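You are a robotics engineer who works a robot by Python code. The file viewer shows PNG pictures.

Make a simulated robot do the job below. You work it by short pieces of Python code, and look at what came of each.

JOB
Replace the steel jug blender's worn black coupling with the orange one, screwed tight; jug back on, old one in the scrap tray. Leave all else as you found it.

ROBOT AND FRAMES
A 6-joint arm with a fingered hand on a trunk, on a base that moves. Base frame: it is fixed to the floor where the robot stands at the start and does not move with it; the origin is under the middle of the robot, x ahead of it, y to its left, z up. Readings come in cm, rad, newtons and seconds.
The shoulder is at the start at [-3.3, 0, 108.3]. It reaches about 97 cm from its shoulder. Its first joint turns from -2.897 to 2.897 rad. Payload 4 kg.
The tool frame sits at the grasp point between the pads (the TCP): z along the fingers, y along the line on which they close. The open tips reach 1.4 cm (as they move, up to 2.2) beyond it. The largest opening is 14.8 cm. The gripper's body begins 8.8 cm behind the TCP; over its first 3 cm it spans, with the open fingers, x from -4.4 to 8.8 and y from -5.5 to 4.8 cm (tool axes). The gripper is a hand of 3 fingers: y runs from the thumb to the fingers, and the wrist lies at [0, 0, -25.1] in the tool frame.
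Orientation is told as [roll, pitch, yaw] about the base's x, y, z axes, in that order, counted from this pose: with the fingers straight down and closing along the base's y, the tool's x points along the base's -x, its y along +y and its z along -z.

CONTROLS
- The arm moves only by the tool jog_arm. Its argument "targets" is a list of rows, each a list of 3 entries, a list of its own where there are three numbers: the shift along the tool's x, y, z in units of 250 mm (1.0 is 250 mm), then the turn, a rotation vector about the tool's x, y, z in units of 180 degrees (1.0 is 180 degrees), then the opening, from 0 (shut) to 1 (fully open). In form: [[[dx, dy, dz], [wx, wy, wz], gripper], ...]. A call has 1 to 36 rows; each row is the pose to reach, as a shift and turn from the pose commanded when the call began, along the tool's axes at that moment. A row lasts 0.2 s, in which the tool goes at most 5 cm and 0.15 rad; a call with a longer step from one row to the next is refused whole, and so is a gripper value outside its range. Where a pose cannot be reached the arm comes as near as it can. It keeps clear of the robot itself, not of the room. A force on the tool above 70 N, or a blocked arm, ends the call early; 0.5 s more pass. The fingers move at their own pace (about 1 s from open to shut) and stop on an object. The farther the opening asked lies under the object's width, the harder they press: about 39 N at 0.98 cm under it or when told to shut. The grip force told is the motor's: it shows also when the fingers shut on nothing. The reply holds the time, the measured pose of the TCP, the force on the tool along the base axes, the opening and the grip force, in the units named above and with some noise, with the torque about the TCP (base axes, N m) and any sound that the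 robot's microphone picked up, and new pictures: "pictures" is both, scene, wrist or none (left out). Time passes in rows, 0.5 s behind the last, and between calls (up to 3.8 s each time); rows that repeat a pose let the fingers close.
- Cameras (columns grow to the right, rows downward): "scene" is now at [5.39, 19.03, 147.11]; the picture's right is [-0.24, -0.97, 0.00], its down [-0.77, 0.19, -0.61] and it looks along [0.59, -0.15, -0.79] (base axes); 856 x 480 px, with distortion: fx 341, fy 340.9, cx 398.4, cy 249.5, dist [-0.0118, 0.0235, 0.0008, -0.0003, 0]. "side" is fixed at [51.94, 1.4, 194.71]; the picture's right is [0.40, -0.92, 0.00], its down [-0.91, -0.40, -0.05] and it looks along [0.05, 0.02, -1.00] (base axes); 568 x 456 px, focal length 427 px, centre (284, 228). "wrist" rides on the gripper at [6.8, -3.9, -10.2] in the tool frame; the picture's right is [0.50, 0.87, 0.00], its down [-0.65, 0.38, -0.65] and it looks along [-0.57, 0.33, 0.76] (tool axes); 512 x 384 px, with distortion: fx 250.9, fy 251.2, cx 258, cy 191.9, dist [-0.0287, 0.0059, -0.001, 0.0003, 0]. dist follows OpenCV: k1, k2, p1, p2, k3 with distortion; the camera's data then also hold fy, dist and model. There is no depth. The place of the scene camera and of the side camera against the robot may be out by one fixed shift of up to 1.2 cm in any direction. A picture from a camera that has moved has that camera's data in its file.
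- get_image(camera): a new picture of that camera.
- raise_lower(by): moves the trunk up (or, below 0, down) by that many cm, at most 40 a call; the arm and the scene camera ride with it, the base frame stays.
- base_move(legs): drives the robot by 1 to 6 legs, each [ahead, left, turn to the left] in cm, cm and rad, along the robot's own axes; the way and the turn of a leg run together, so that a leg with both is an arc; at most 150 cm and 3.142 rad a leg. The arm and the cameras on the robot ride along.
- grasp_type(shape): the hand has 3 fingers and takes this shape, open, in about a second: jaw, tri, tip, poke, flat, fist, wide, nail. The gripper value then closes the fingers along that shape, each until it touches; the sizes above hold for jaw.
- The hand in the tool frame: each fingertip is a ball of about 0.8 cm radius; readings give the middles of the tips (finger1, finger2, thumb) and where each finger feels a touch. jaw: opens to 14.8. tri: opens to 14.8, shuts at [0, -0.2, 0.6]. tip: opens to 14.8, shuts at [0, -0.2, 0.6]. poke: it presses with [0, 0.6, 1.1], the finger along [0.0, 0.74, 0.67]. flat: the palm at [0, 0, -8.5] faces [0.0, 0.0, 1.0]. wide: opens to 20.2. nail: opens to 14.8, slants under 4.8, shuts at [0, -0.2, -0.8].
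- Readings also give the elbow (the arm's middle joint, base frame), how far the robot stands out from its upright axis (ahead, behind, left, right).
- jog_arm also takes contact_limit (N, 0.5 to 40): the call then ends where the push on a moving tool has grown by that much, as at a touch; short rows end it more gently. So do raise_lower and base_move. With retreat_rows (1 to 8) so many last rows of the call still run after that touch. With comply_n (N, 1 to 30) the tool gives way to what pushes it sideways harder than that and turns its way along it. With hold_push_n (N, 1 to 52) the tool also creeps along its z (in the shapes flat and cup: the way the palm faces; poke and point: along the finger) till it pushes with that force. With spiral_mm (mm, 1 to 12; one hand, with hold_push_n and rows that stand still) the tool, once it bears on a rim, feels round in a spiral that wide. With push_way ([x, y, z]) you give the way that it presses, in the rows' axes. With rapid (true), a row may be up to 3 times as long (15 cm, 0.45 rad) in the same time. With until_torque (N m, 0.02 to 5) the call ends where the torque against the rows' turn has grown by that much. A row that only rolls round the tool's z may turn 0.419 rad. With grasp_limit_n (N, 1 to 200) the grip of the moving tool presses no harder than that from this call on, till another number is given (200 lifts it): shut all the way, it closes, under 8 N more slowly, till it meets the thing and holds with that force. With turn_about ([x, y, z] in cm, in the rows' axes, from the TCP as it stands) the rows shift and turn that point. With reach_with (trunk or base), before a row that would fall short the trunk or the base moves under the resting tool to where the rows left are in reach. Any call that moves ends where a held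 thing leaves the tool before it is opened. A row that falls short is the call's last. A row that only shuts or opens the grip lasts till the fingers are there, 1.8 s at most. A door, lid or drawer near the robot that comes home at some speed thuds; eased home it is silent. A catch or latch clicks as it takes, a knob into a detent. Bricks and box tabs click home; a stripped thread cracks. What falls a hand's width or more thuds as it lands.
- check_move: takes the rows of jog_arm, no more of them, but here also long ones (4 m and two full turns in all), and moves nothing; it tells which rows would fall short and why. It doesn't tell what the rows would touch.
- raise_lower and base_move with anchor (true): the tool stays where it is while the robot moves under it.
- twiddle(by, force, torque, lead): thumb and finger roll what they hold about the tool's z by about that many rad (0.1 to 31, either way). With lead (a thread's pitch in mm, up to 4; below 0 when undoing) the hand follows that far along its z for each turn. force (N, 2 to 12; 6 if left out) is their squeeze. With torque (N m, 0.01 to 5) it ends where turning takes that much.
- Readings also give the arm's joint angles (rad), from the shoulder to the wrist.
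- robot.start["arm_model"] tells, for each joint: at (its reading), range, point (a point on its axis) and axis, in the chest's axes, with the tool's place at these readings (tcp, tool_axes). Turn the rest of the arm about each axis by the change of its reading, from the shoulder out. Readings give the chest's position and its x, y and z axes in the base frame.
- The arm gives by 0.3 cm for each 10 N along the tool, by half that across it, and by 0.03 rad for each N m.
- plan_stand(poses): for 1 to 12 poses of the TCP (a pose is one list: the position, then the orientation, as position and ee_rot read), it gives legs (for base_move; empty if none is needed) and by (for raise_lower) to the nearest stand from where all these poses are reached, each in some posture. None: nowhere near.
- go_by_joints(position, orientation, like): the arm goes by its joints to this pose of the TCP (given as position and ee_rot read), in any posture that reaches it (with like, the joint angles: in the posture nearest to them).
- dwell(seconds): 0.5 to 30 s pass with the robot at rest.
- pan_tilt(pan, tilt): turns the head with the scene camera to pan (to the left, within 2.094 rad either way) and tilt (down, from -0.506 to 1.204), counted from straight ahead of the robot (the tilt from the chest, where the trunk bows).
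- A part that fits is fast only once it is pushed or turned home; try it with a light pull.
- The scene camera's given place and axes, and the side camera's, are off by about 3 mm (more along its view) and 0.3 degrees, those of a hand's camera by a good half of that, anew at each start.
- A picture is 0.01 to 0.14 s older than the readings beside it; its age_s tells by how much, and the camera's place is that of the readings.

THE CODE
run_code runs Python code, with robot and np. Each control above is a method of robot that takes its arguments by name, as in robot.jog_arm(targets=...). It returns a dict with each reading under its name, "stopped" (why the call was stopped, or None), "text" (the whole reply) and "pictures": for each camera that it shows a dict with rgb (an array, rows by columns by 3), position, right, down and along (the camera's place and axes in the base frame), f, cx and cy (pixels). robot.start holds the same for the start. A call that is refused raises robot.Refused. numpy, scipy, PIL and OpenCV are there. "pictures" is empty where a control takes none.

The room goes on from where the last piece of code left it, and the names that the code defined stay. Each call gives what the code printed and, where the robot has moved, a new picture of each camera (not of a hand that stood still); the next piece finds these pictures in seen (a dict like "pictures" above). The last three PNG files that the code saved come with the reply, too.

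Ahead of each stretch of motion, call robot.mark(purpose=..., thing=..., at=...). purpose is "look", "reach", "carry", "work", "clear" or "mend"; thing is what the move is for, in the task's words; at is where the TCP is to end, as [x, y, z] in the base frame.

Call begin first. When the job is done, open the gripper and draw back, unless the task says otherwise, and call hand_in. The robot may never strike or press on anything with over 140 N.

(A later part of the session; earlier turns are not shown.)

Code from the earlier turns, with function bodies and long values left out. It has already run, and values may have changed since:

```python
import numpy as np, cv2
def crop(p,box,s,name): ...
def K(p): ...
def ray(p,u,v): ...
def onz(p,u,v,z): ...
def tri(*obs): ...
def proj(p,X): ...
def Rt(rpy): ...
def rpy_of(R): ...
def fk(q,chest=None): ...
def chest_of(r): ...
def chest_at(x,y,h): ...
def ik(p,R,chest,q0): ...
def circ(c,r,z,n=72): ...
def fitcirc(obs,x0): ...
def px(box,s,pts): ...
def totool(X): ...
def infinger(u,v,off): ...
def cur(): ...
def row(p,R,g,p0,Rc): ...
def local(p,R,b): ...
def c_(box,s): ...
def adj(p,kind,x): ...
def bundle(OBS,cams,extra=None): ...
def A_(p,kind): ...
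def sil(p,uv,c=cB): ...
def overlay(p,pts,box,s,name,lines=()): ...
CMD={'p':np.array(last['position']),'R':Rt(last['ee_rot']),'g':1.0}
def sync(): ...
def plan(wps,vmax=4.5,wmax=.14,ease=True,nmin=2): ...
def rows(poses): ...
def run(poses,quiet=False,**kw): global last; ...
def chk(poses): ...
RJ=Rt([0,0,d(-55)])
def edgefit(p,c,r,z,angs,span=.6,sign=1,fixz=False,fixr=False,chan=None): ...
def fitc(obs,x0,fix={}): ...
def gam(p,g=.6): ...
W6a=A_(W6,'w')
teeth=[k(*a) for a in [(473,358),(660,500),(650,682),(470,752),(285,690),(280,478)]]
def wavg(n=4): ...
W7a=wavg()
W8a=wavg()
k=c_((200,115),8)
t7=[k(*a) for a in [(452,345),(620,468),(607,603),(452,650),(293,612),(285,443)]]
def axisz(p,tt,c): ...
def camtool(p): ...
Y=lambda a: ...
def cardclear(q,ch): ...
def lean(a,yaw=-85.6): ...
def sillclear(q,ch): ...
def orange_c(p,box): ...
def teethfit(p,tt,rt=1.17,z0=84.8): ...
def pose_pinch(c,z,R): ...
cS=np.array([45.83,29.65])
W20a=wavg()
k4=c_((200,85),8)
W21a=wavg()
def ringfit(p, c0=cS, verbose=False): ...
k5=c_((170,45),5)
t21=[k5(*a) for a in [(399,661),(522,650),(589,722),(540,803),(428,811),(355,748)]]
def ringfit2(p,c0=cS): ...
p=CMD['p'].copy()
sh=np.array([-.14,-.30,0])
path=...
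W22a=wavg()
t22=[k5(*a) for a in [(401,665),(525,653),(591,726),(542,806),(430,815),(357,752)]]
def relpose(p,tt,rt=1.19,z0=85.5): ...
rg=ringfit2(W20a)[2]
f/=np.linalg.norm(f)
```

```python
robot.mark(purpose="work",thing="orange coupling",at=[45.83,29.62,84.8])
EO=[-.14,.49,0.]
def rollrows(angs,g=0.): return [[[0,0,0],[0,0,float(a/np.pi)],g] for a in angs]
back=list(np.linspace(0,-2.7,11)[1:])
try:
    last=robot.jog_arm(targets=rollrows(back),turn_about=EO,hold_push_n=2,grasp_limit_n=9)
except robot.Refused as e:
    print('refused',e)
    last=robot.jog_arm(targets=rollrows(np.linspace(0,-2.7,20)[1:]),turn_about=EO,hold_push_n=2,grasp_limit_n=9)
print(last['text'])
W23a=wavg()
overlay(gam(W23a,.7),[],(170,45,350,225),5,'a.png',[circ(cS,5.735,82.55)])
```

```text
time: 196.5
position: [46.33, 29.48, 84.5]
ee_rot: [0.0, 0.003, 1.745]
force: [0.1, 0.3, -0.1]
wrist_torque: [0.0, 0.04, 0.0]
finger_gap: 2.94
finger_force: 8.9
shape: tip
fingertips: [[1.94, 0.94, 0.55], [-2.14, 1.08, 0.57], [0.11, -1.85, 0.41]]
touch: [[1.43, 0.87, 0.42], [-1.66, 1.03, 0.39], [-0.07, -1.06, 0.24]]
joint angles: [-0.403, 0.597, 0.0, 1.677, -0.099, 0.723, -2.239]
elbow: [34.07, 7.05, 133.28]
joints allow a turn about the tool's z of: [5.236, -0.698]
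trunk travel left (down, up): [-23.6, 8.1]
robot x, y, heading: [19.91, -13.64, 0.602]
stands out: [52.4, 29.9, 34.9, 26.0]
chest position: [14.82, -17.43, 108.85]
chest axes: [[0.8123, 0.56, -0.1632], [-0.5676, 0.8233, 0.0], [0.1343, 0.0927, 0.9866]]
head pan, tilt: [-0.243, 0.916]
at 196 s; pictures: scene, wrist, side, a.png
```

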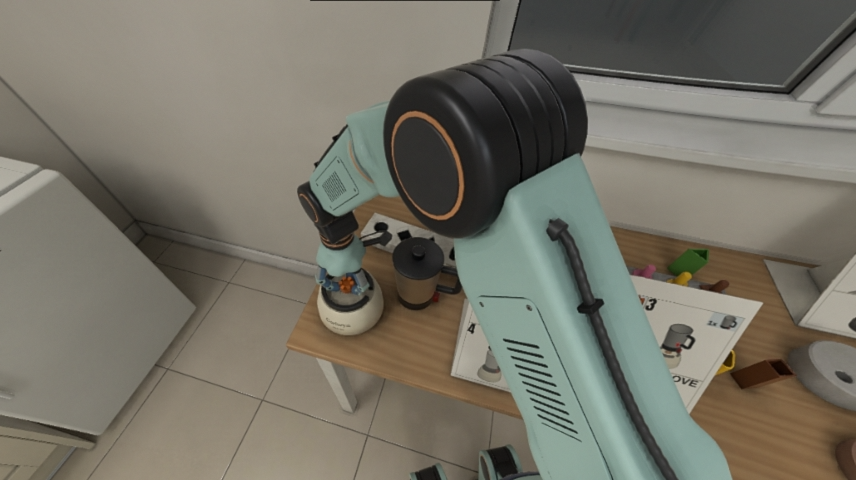

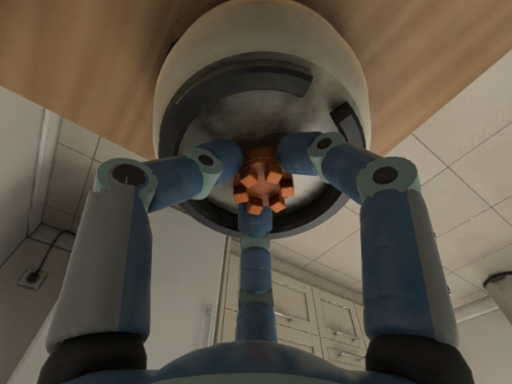

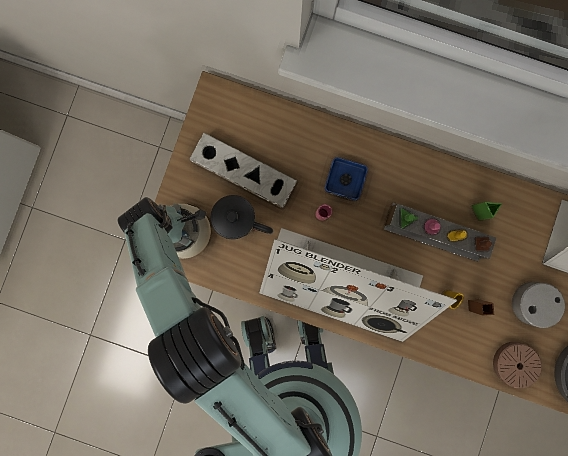

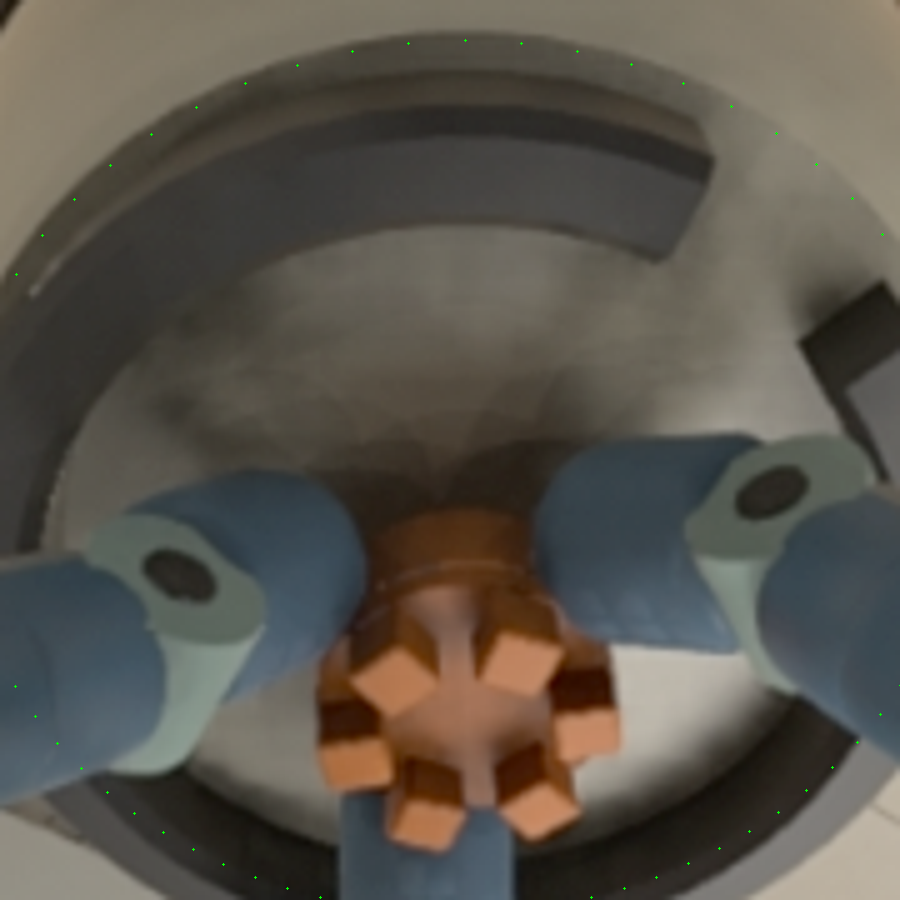

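```python
t23=[k5(*a) for a in [(395,680),(521,663),(587,733),(541,811),(427,821),(357,765)]]
relpose(W23a,t23)
fw=list(np.linspace(0,5.0,19)[1:])
last=robot.jog_arm(targets=rollrows(fw),turn_about=[-.14,.49,0.],hold_push_n=1.5,until_torque=.15)
print(last['text'])
W24a=wavg()
overlay(gam(W24a,.7),[],(170,45,350,225),5,'a.png',[circ(cS,5.735,82.55)])
```

```text
teeth [45.577 29.799 85.113] phase 48.9 lateral 0.115 depth -0.022 ring r 5.767 in tool [-0.417  0.626 -0.489]
time: 200.6
position: [45.98, 30.07, 84.26]
ee_rot: [0.002, 0.002, 3.023]
force: [1.3, 0.3, 0.3]
wrist_torque: [-0.04, 0.0, 0.08]
finger_gap: 3.09
finger_force: 8.8
shape: tip
fingertips: [[1.95, 1.0, 0.54], [-2.08, 1.01, 0.41], [0.11, -1.85, 0.41]]
touch: [[1.38, 1.05, 0.41], [-1.61, 0.96, 0.38], [-0.1, -1.12, 0.21]]
joint angles: [-0.414, 0.606, 0.0, 1.669, -0.103, 0.719, 2.779]
elbow: [33.43, 7.43, 132.82]
joints allow a turn about the tool's z of: [0.175, -5.76]
trunk travel left (down, up): [-23.6, 8.1]
robot x, y, heading: [19.91, -13.63, 0.602]
stands out: [57.0, 29.9, 34.9, 26.0]
chest position: [14.82, -17.45, 108.85]
chest axes: [[0.8122, 0.5601, -0.1632], [-0.5676, 0.8233, 0.0001], [0.1344, 0.0925, 0.9866]]
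head pan, tilt: [-0.243, 0.916]
at 201 s; pictures: scene, wrist, side, a.png
```

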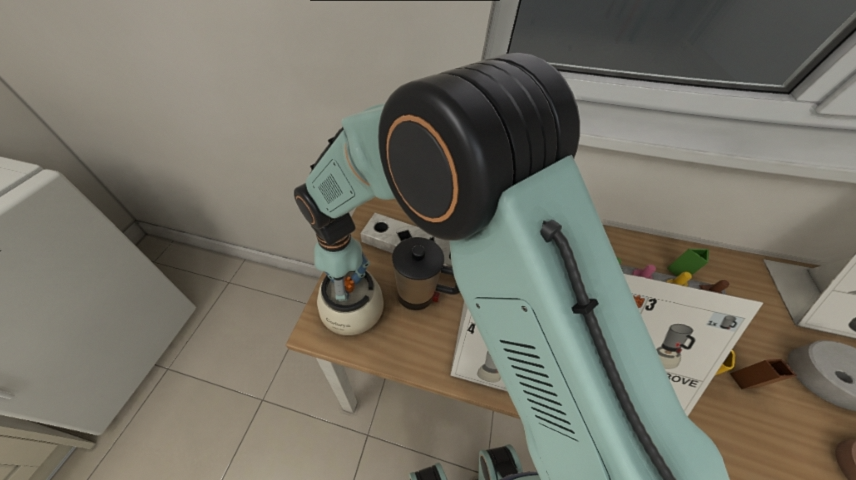

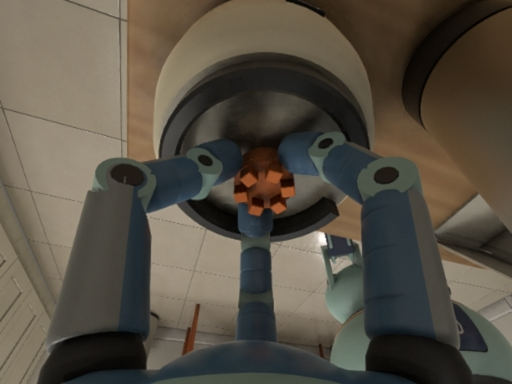

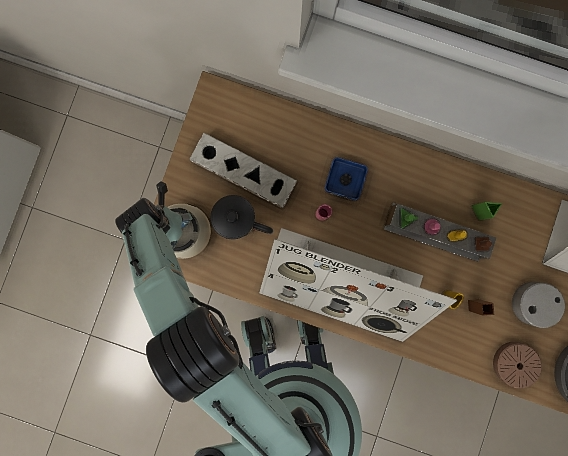

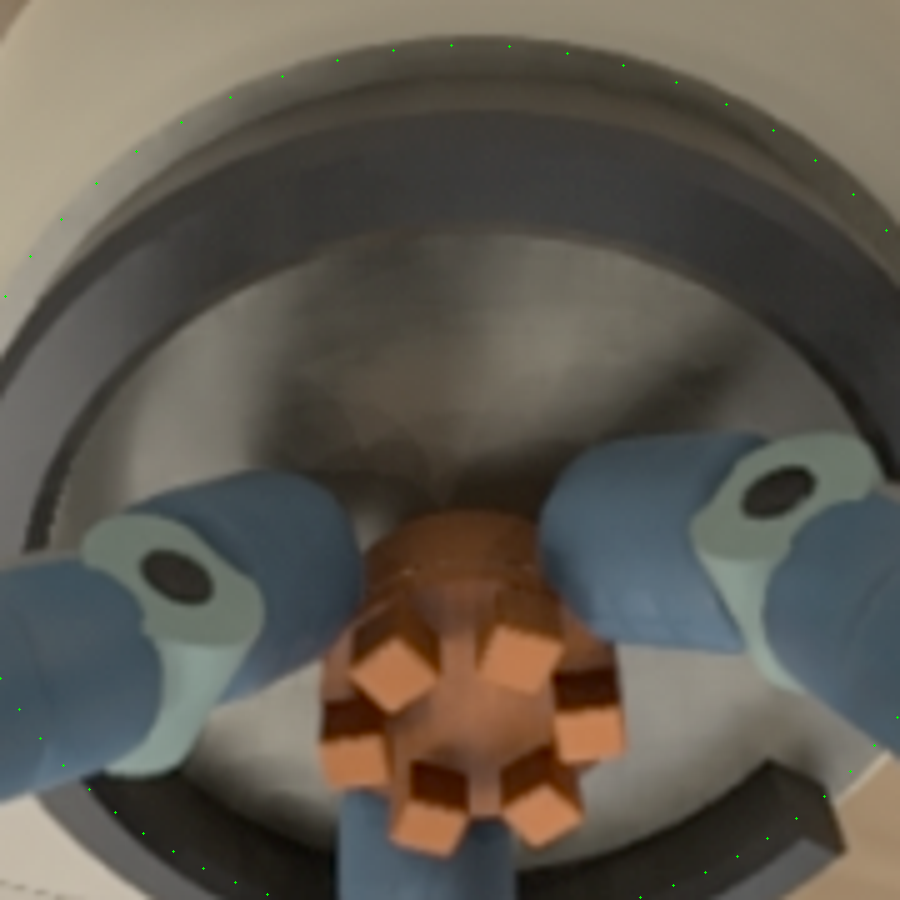

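```python
t24=[k5(*a) for a in [(394,676),(521,659),(589,735),(543,817),(429,826),(356,764)]]
relpose(W24a,t24);print(camtool(W24a),camtool(W23a))
last=robot.jog_arm(targets=[[[0,0,-dz/25],[0,0,0],0.] for dz in (.06,.12,.18,.24,.30,.36)],contact_limit=2.5)
print(last['text'])
W25a=wavg()
overlay(gam(W25a,.7),[],(170,45,350,225),5,'a.png',[circ(cS,5.735,82.55)])
```

```text
teeth [45.8   29.588 85.125] phase 2.2 lateral -0.051 depth -0.266 ring r 5.774 in tool [-0.212  0.503 -0.771]
(array([46.071, 30.062, 84.355]), array([0.001, 0.003, 3.026])) (array([46.267, 29.495, 84.626]), array([-0.   ,  0.004,  1.746]))
time: 201.8
position: [45.97, 30.07, 84.28]
ee_rot: [0.001, 0.003, 3.027]
force: [0.9, 0.0, 0.1]
wrist_torque: [-0.03, 0.02, 0.0]
finger_gap: 3.01
finger_force: 9.2
shape: tip
fingertips: [[1.95, 1.0, 0.54], [-1.97, 0.98, 0.52], [0.11, -1.85, 0.41]]
touch: [[1.38, 0.97, 0.36], [-1.65, 1.04, 0.36], [-0.17, -1.07, 0.21]]
joint angles: [-0.414, 0.606, 0.0, 1.667, -0.103, 0.723, 2.775]
elbow: [33.43, 7.43, 132.82]
joints allow a turn about the tool's z of: [0.175, -5.76]
trunk travel left (down, up): [-23.6, 8.1]
robot x, y, heading: [19.91, -13.63, 0.602]
stands out: [57.1, 29.9, 34.9, 26.0]
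chest position: [14.82, -17.44, 108.85]
chest axes: [[0.8122, 0.56, -0.1632], [-0.5676, 0.8233, 0.0], [0.1344, 0.0926, 0.9866]]
head pan, tilt: [-0.243, 0.916]
stopped in row 3: the force on the tool changed by as much as was asked; the commanded pose now lies on the row's line, as far along as the tool got
at 202 s; pictures: scene, wrist, side, a.png
```

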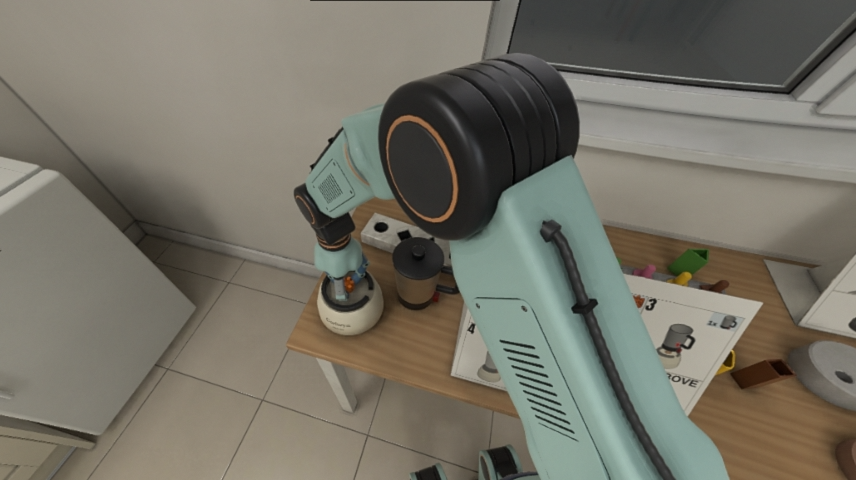

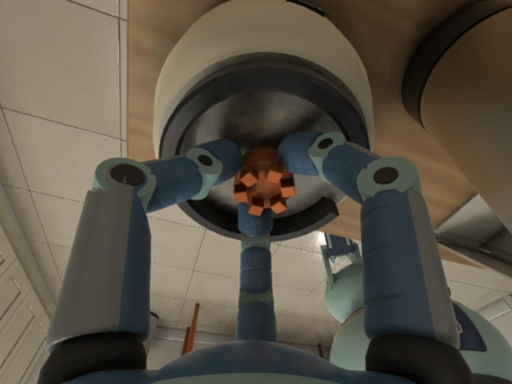

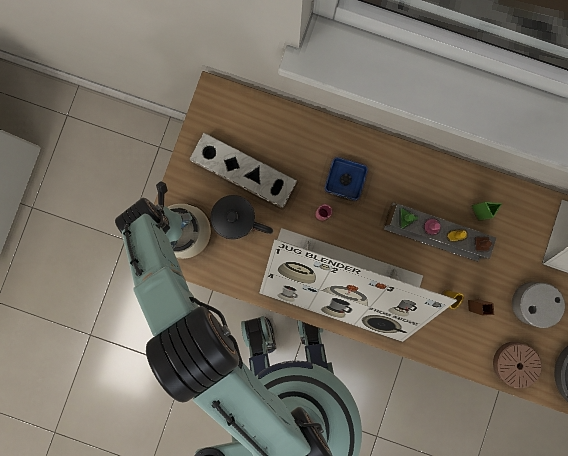

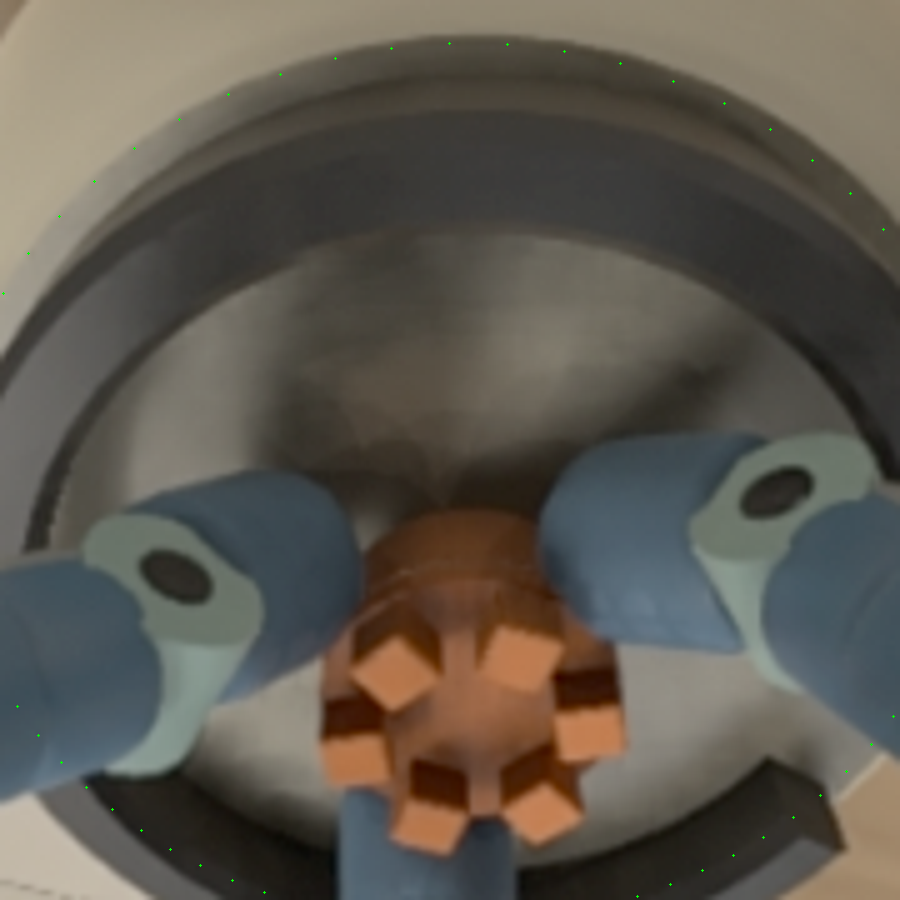

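```python
sft=np.array([-.15,.50,-.22])/25
rw=[[[0,0,0],[0,0,0],.25],[list(sft*.5),[0,0,0],.25],[list(sft),[0,0,0],.25]]+[[list(sft),[0,0,float(a/np.pi)],.25] for a in np.linspace(0,-3.28,10)[1:]]
last=robot.jog_arm(targets=rw)
print(last['position'],last['ee_rot'],last['joint angles'],last['finger_gap'],last['force'],last.get('touch'),last['stopped'])
W26a=wavg()
overlay(gam(W26a,.7),[],(170,45,350,225),5,'a.png',[circ(cS,5.735,82.55)])
```

```text
[45.69, 29.59, 84.62] [0.003, 0.0, 0.022] [-0.412, 0.59, 0.0, 1.691, -0.098, 0.71, -0.51] 3.55 [-0.3, 0.4, -0.1] None None
at 205 s; pictures: scene, wrist, side, a.png
```

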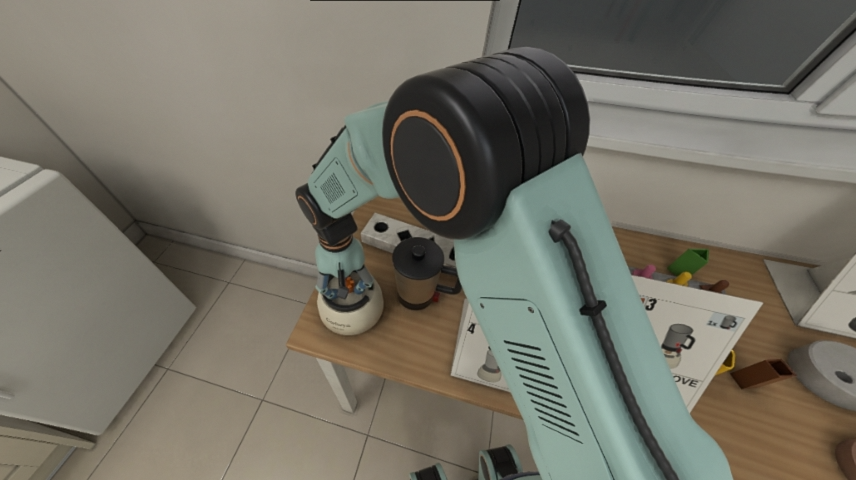

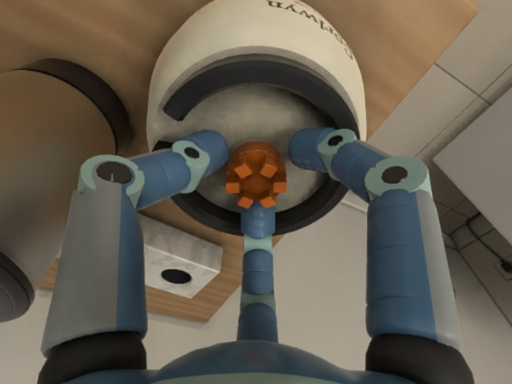

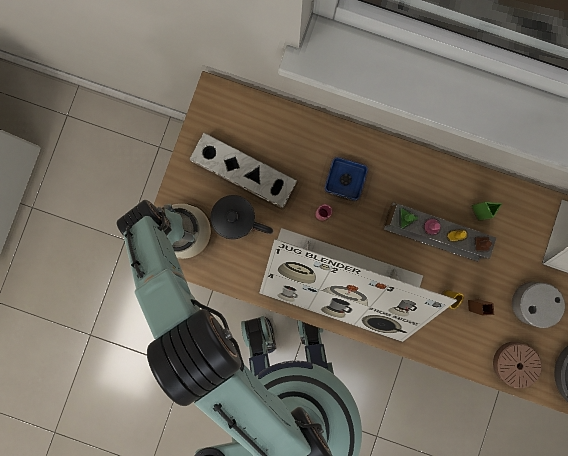

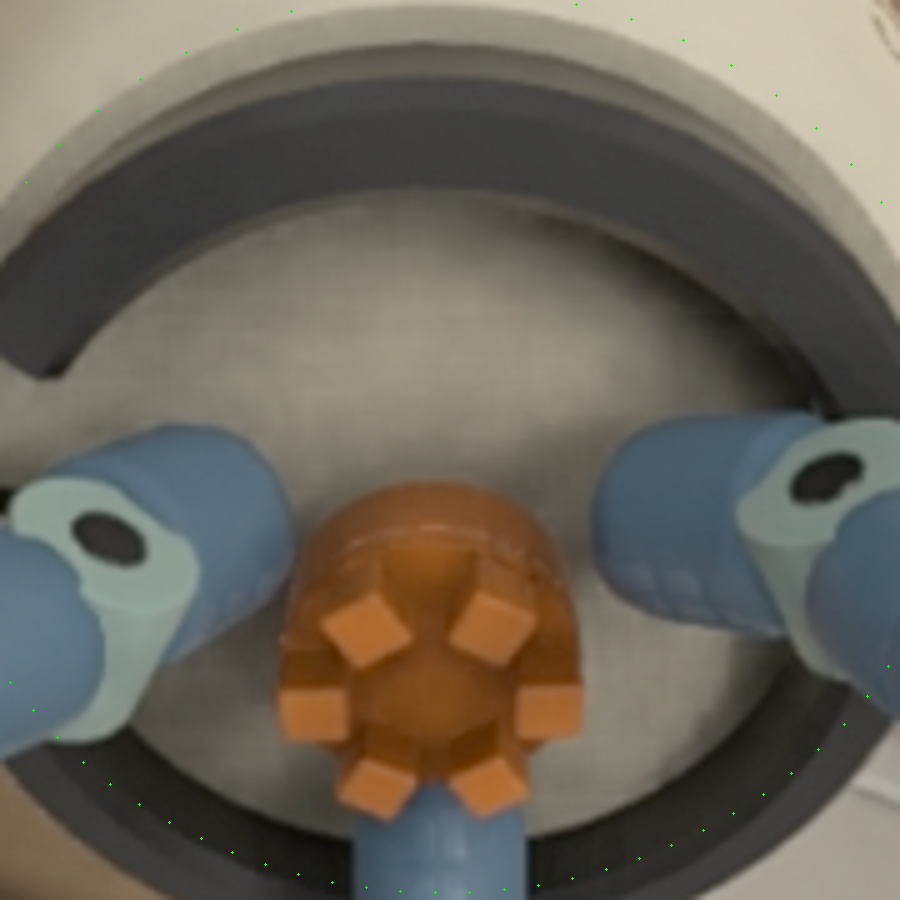

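```python
t26=[k5(*a) for a in [(367,629),(492,627),(550,711),(491,788),(378,789),(313,714)]]
relpose(W26a,t26)
last=robot.twiddle(by=31,force=8,torque=.2,lead=.8)
print(last['text'])
W27a=wavg()
overlay(gam(W27a,.7),[],(170,45,350,225),5,'a.png',[circ(cS,5.735,82.55)])
```

```text
teeth [46.029 29.602 85.203] phase 2.3 lateral -0.122 depth -0.583 ring r 5.75 in tool [-0.173  0.019 -0.533]
time: 265.8
position: [45.71, 29.59, 84.03]
ee_rot: [0.004, -0.009, -3.133]
force: [-0.4, -0.2, 0.7]
mean force: [0.73, 0.19, -0.49]
wrist_torque: [0.03, -0.01, -0.02]
finger_gap: 3.47
finger_force: 0.0
shape: tip
fingertips: [[2.21, 1.31, 0.61], [-2.25, 1.21, 0.59], [0.06, -2.49, 0.64]]
touch: [-, -, [0.43, -2.65, 1.54]]
joint angles: [-0.407, 0.604, 0.0, 1.684, -0.093, 0.714, 2.637]
elbow: [33.44, 7.41, 132.6]
trunk travel left (down, up): [-23.6, 8.1]
robot x, y, heading: [19.91, -13.63, 0.602]
stands out: [56.8, 29.9, 34.9, 26.0]
chest position: [14.81, -17.44, 108.85]
chest axes: [[0.8123, 0.56, -0.1631], [-0.5676, 0.8233, 0.0], [0.1343, 0.0926, 0.9866]]
head pan, tilt: [-0.243, 0.916]
fingers rolled: 18.85
strokes: 7
at 266 s; pictures: scene, wrist, side, a.png
```

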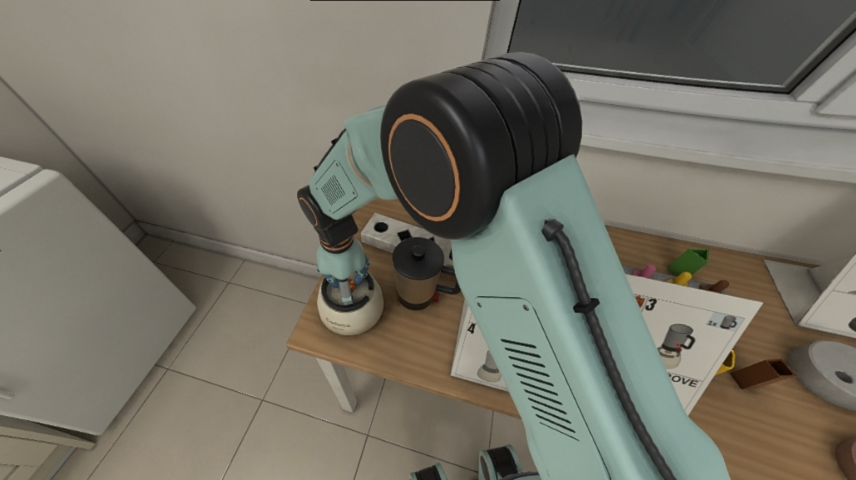

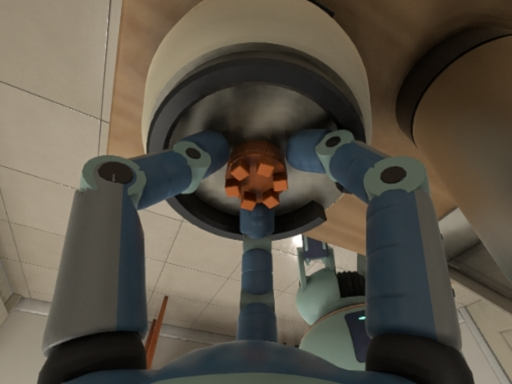

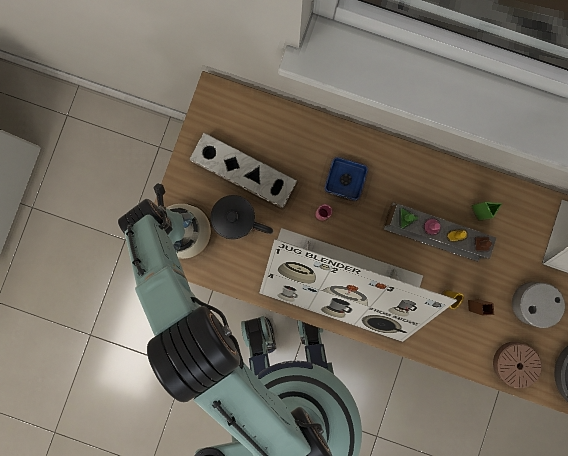

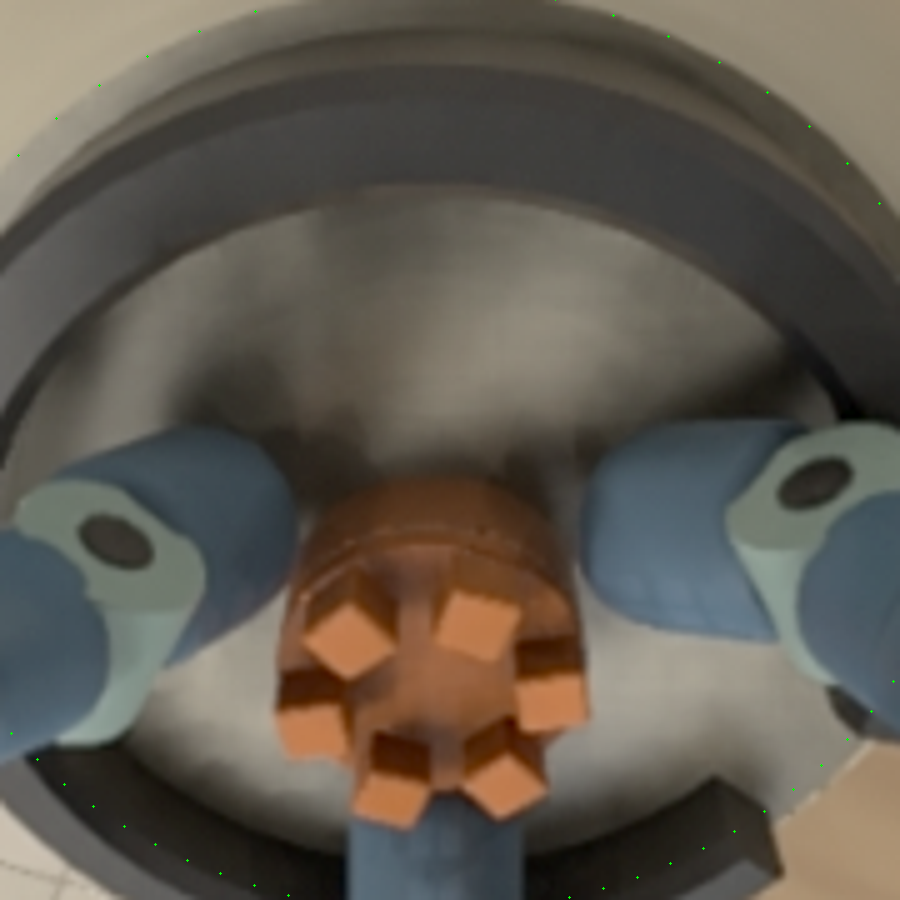

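```python
t27=[k5(*a) for a in [(349,641),(478,626),(553,700),(505,783),(393,800),(313,733)]]
relpose(W27a,t27)
sync();CMD['g']=3.5/14.8
Rn=Rt([0,0,last['ee_rot'][2]])
tp=np.r_[45.83,29.62,84.45]-Rn@np.array([0,-.05,0])
CMD['p']=np.mean([CMD['p'],camtool(W27a)[0]],0)
run(plan([(tp,Rn,CMD['g'])]),quiet=True);print(last['position'],last['ee_rot'],last['finger_gap'],last.get('touch'))
last=robot.twiddle(by=12.5,force=8,torque=.2,lead=.8)
print(last['text'])
W28a=wavg()
overlay(gam(W28a,.7),[],(170,45,350,225),5,'a.png',[circ(cS,5.735,82.55)])
```

```text
teeth [45.746 29.567 84.893] phase 10.2 lateral -0.014 depth -0.425 ring r 5.856 in tool [-0.055 -0.046 -0.762]
[45.84, 29.48, 84.4] [0.004, 0.0, -3.132] 3.46 None
time: 298.6
position: [45.88, 29.51, 84.07]
ee_rot: [-0.004, -0.002, -1.097]
force: [0.3, 0.8, 1.7]
mean force: [-0.01, -0.22, 0.97]
wrist_torque: [0.01, 0.01, -0.01]
finger_gap: 3.88
finger_force: 0.0
shape: tip
fingertips: [[2.23, 1.28, 0.57], [-2.43, 1.17, 0.52], [-0.03, -2.69, 0.62]]
touch: [[2.2, 1.42, 1.49], -, -]
joint angles: [-0.408, 0.604, 0.0, 1.686, -0.099, 0.709, 0.609]
elbow: [33.8, 7.5, 133.15]
trunk travel left (down, up): [-23.6, 8.1]
robot x, y, heading: [19.91, -13.63, 0.602]
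stands out: [51.9, 29.9, 34.9, 26.0]
chest position: [14.81, -17.44, 108.85]
chest axes: [[0.8123, 0.56, -0.1631], [-0.5676, 0.8233, 0.0], [0.1343, 0.0926, 0.9866]]
head pan, tilt: [-0.243, 0.916]
fingers rolled: 2.025
strokes: 4
stopped: the twist at the wrist rose to the torque asked for
at 299 s; pictures: scene, wrist, side, a.png
```

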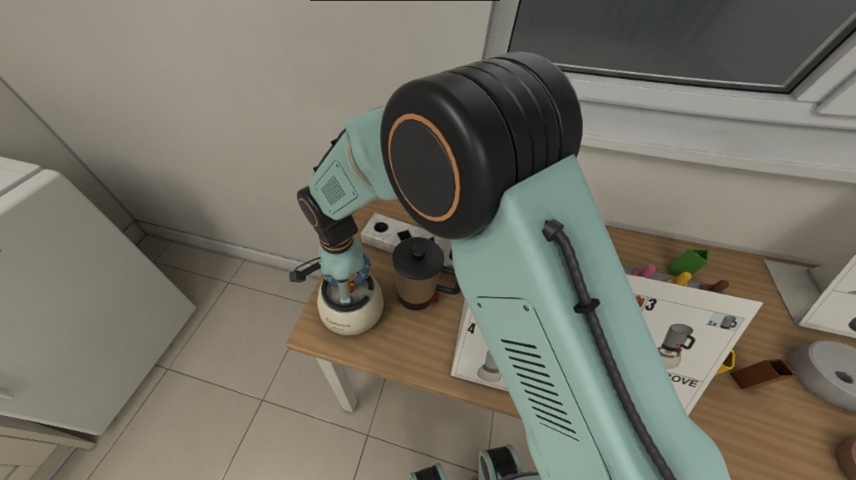

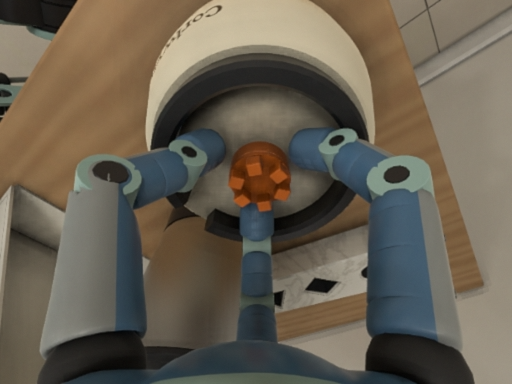

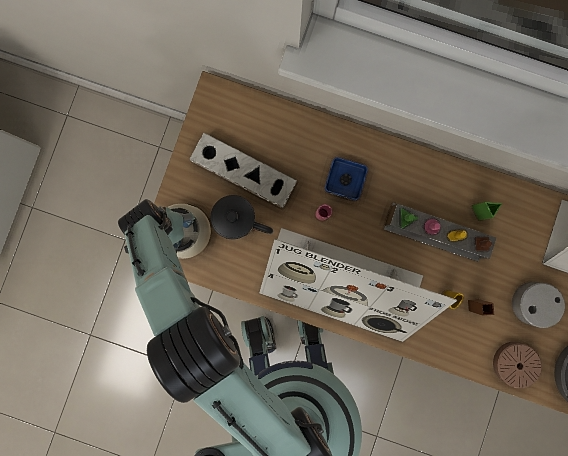

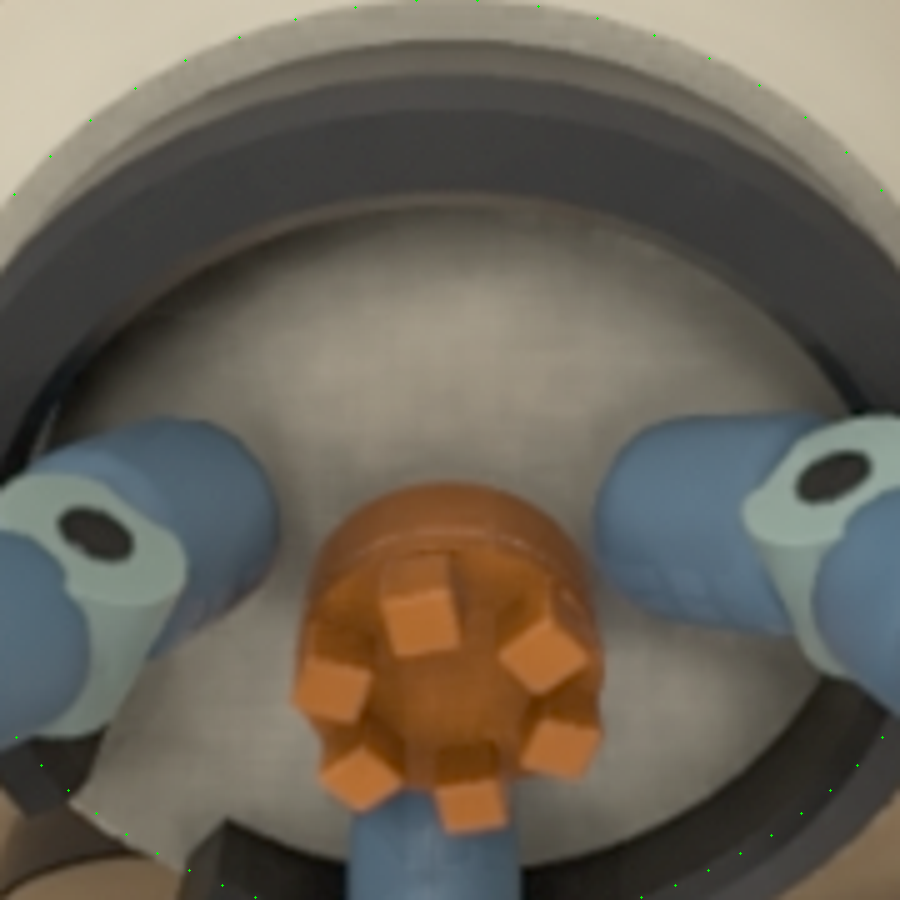

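```python
t28=[k5(*a) for a in [(421,622),(545,655),(562,747),(472,805),(361,779),(333,690)]]
relpose(W28a,t28);relpose(W27a,t27);relpose(W7a,t7)
# height of the lower edge relative to the motor's rim, same picture
def lowedge(p,uv_bot,uv_rim,uv_teeth):
    f=np.array(p['along'])*[1,1,0];f/=np.linalg.norm(f)
    ax=onz(p,*uv_rim,82.55)+5.735*f
    out=[]
    for uv,r_ in ((uv_bot,1.55),(uv_teeth,0)):
        o,r=ray(p,*uv);s=((ax-r_*f-o)@f)/(r@f);out.append(round((o+s*r)[2],3))
    return out
k6=c_((130,0),4)
print('black tight',lowedge(W7a,k(448,176),k6(505,164),np.mean(t7,0)))
print('orange start',lowedge(W26a,k5(430,481),k5(425,5),np.mean(t26,0)))
print('orange now',lowedge(W28a,k5(450,483),k5(455,2),np.mean(t28,0)))
# gap azimuth
g0=[onz(W8a,*k6(*a),83.6) for a in [(375,329),(582,322)]];print('gap before',np.degrees(np.arctan2(*(np.mean(g0,0)[:2]-cS)[::-1])),g0)
T28a=A_(seen['side'],'t');S28a=A_(seen['scene'],'s')
print('end before',np.degrees(np.arctan2(*(onz(W7a,*k6(302,797),82.55)[:2]-cS)[::-1])),'now',np.degrees(np.arctan2(*(onz(W28a,*k5(227,819),82.55)[:2]-cS)[::-1])))
overlay(gam(W28a,.6),[],(130,0,390,260),4,'a.png',[circ(cS,5.735,82.55)])
```

```text
teeth [45.918 29.616 84.719] phase 39.2 lateral -0.02 depth -0.421 ring r 5.798 in tool [ 0.001  0.113 -0.761]
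teeth [45.746 29.567 84.893] phase 10.2 lateral -0.014 depth -0.425 ring r 5.856 in tool [-0.055 -0.046 -0.762]
teeth [45.883 29.667 84.737] phase 33.8 lateral 0.0 depth -0.489 ring r 5.814 in tool [ 0.036 -0.097 -0.281]
black tight [np.float64(83.134), np.float64(84.7)]
orange start [np.float64(83.375), np.float64(85.187)]
orange now [np.float64(82.975), np.float64(84.763)]
gap before -84.62226960805026 [array([47.309, 25.419, 83.6  ]), array([45.164, 25.243, 83.6  ])]
end before -70.14237766075357 now -71.0708291298708
at 299 s; pictures: a.png
```

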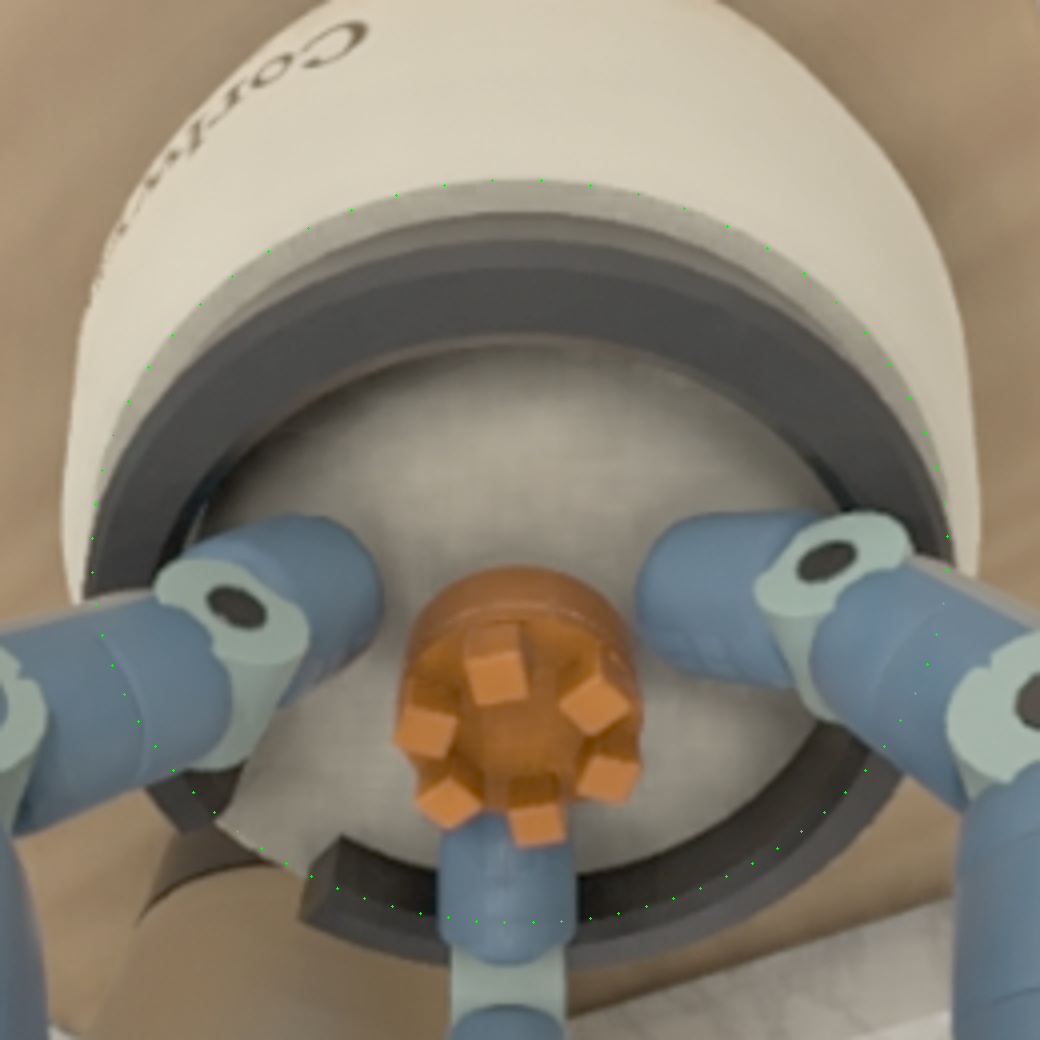

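```python
yaw=last['ee_rot'][2];Rn=Y(np.degrees(yaw))
CMD['p']=np.mean([last['position'],camtool(W28a)[0]],0);CMD['R']=Rt(last['ee_rot']);CMD['g']=.26
tp=CMD['p']+Rn@np.array([0.0,.08,0])+[0,0,.25]
run([(tp,Rn,.26),(tp,Rn,0),(tp,Rn,0),(tp,Rn,0)],quiet=True,grasp_limit_n=10)
print({k_:last.get(k_) for k_ in ('position','force','wrist_torque','finger_gap','finger_force','touch')})
last=robot.jog_arm(targets=rollrows(np.linspace(0,.24,9)[1:]),until_torque=.27)
print(last['text'])
W29a=wavg()
overlay(gam(W29a,.7),[],(170,45,350,225),5,'a.png',[circ(cS,5.735,82.55)])
```

```text
{'position': [45.91, 29.49, 84.21], 'force': [-0.4, -0.6, -0.8], 'wrist_torque': [-0.03, 0.03, 0.04], 'finger_gap': 2.61, 'finger_force': 6.8, 'touch': [[1.4, 0.77, 0.41], [-1.15, 0.6, 0.39], [0.23, -1.58, 0.51]]}
time: 303.3
position: [45.93, 29.63, 84.08]
ee_rot: [-0.004, 0.0, -1.331]
force: [-2.9, 1.3, -1.4]
wrist_torque: [0.03, 0.03, 0.21]
finger_gap: 2.62
finger_force: 9.7
shape: tip
fingertips: [[1.86, 0.83, 0.57], [-1.76, 0.84, 0.59], [0.01, -2.02, 0.64]]
touch: [[1.48, 0.77, 0.49], [-1.26, 0.68, 0.33], [-0.06, -1.51, 0.6]]
joint angles: [-0.407, 0.6, 0.0, 1.688, -0.094, 0.707, 0.838]
elbow: [33.78, 7.47, 133.08]
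joints allow a turn about the tool's z of: [2.094, -3.84]
trunk travel left (down, up): [-23.6, 8.1]
robot x, y, heading: [19.91, -13.63, 0.602]
stands out: [51.9, 29.9, 35.0, 26.0]
chest position: [14.79, -17.4, 108.85]
chest axes: [[0.8122, 0.5601, -0.1632], [-0.5677, 0.8232, -0.0004], [0.1341, 0.093, 0.9866]]
head pan, tilt: [-0.243, 0.916]
at 303 s; pictures: scene, wrist, side, a.png
```

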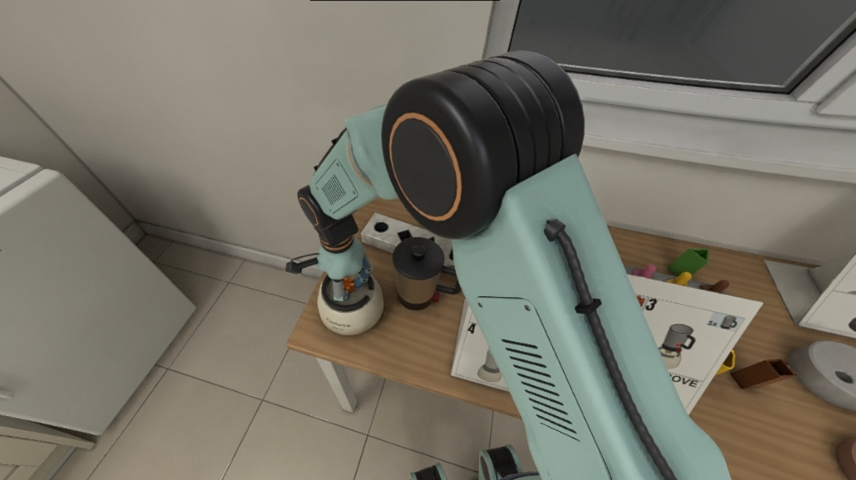

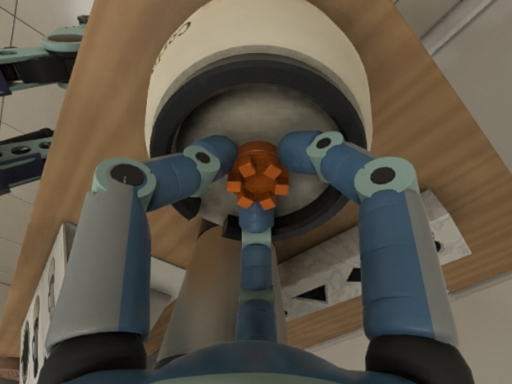

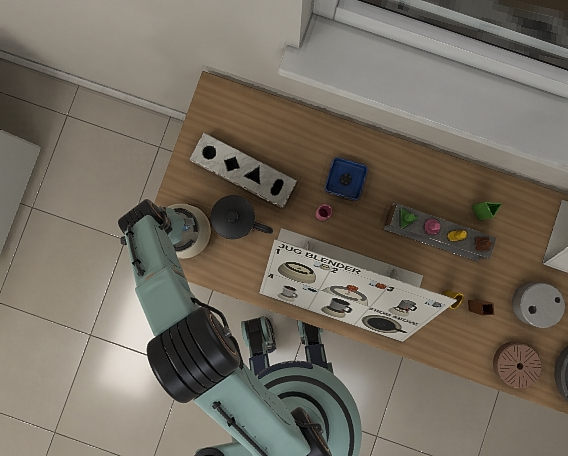

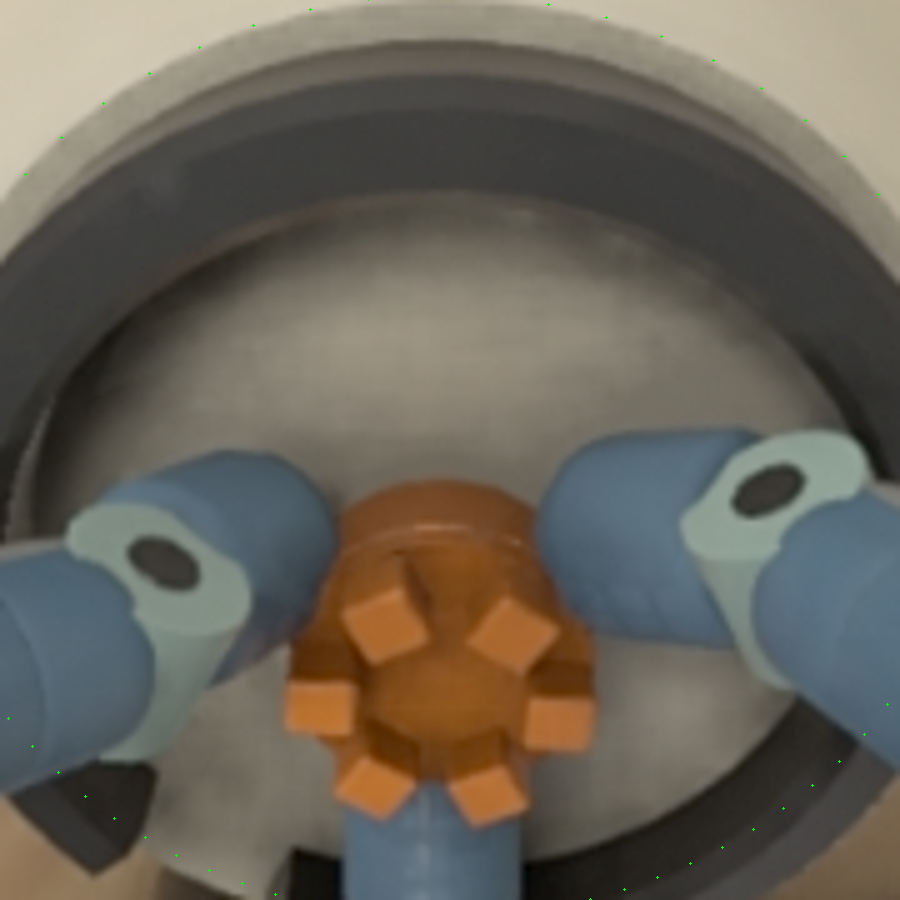

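```python
t29=[k5(*a) for a in [(386,625),(514,634),(558,723),(489,795),(376,786),(321,707)]]
relpose(W29a,t29)
CMD['p']=np.array(last['position']);CMD['R']=Rt(last['ee_rot']);p=CMD['p'].copy();Rn=CMD['R']
robot.mark(purpose="clear",thing="orange coupling",at=[float(p[0]),float(p[1]),89])
run([(p,Rn,.26),(p+[0,0,.4],Rn,.26),(p+[0,0,2],Rn,.26),(p+[0,0,4.5],Y(-72),.35)],quiet=True)
print(last['position'],last['force'],last.get('heard'))
W30a=wavg()
cP=np.array([54.98,16.53])
robot.mark(purpose="reach",thing="steel jug",at=[*cP,86.6])
path=plan([([46.8,28.3,94],Y(-66),.7),([51.5,21.5,96.5],Y(-59),1),([*cP,95],RJ,1)],vmax=3.5)
run(path)
W31a=wavg()
overlay(gam(W30a,.7),[],(170,15,350,205),5,'a.png',[circ(cS,5.735,82.55)])
overlay(gam(W31a,.6),[[*cP,92.0]],(130,0,390,240),4,'b.png',[circ(cP,5.45,89.5)])
```

```text
teeth [45.927 29.528 84.794] phase 38.9 lateral -0.017 depth -0.279 ring r 5.767 in tool [-0.094  0.075 -0.615]
[46.02, 29.67, 88.73] [-1.4, 0.8, -1.2] None
time: 307.8
position: [54.91, 16.28, 95.12]
ee_rot: [0.003, -0.001, -0.968]
force: [0.3, 0.2, -0.1]
wrist_torque: [-0.01, -0.02, 0.02]
finger_gap: 14.68
finger_force: 0.2
shape: tip
fingertips: [[7.06, 4.05, 0.59], [-7.1, 4.1, 0.55], [0.01, -8.17, 0.55]]
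joint angles: [-0.106, 0.318, 0.0, 1.799, -0.024, 0.857, 0.12]
elbow: [33.36, -2.7, 139.67]
joints allow a turn about the tool's z of: [2.793, -3.142]
trunk travel left (down, up): [-23.6, 8.1]
robot x, y, heading: [19.91, -13.63, 0.602]
stands out: [51.2, 29.9, 34.9, 26.0]
chest position: [14.81, -17.44, 108.85]
chest axes: [[0.8123, 0.56, -0.1631], [-0.5676, 0.8233, 0.0], [0.1343, 0.0926, 0.9866]]
head pan, tilt: [-0.243, 0.916]
at 308 s; pictures: scene, wrist, side, a.png, b.png
```

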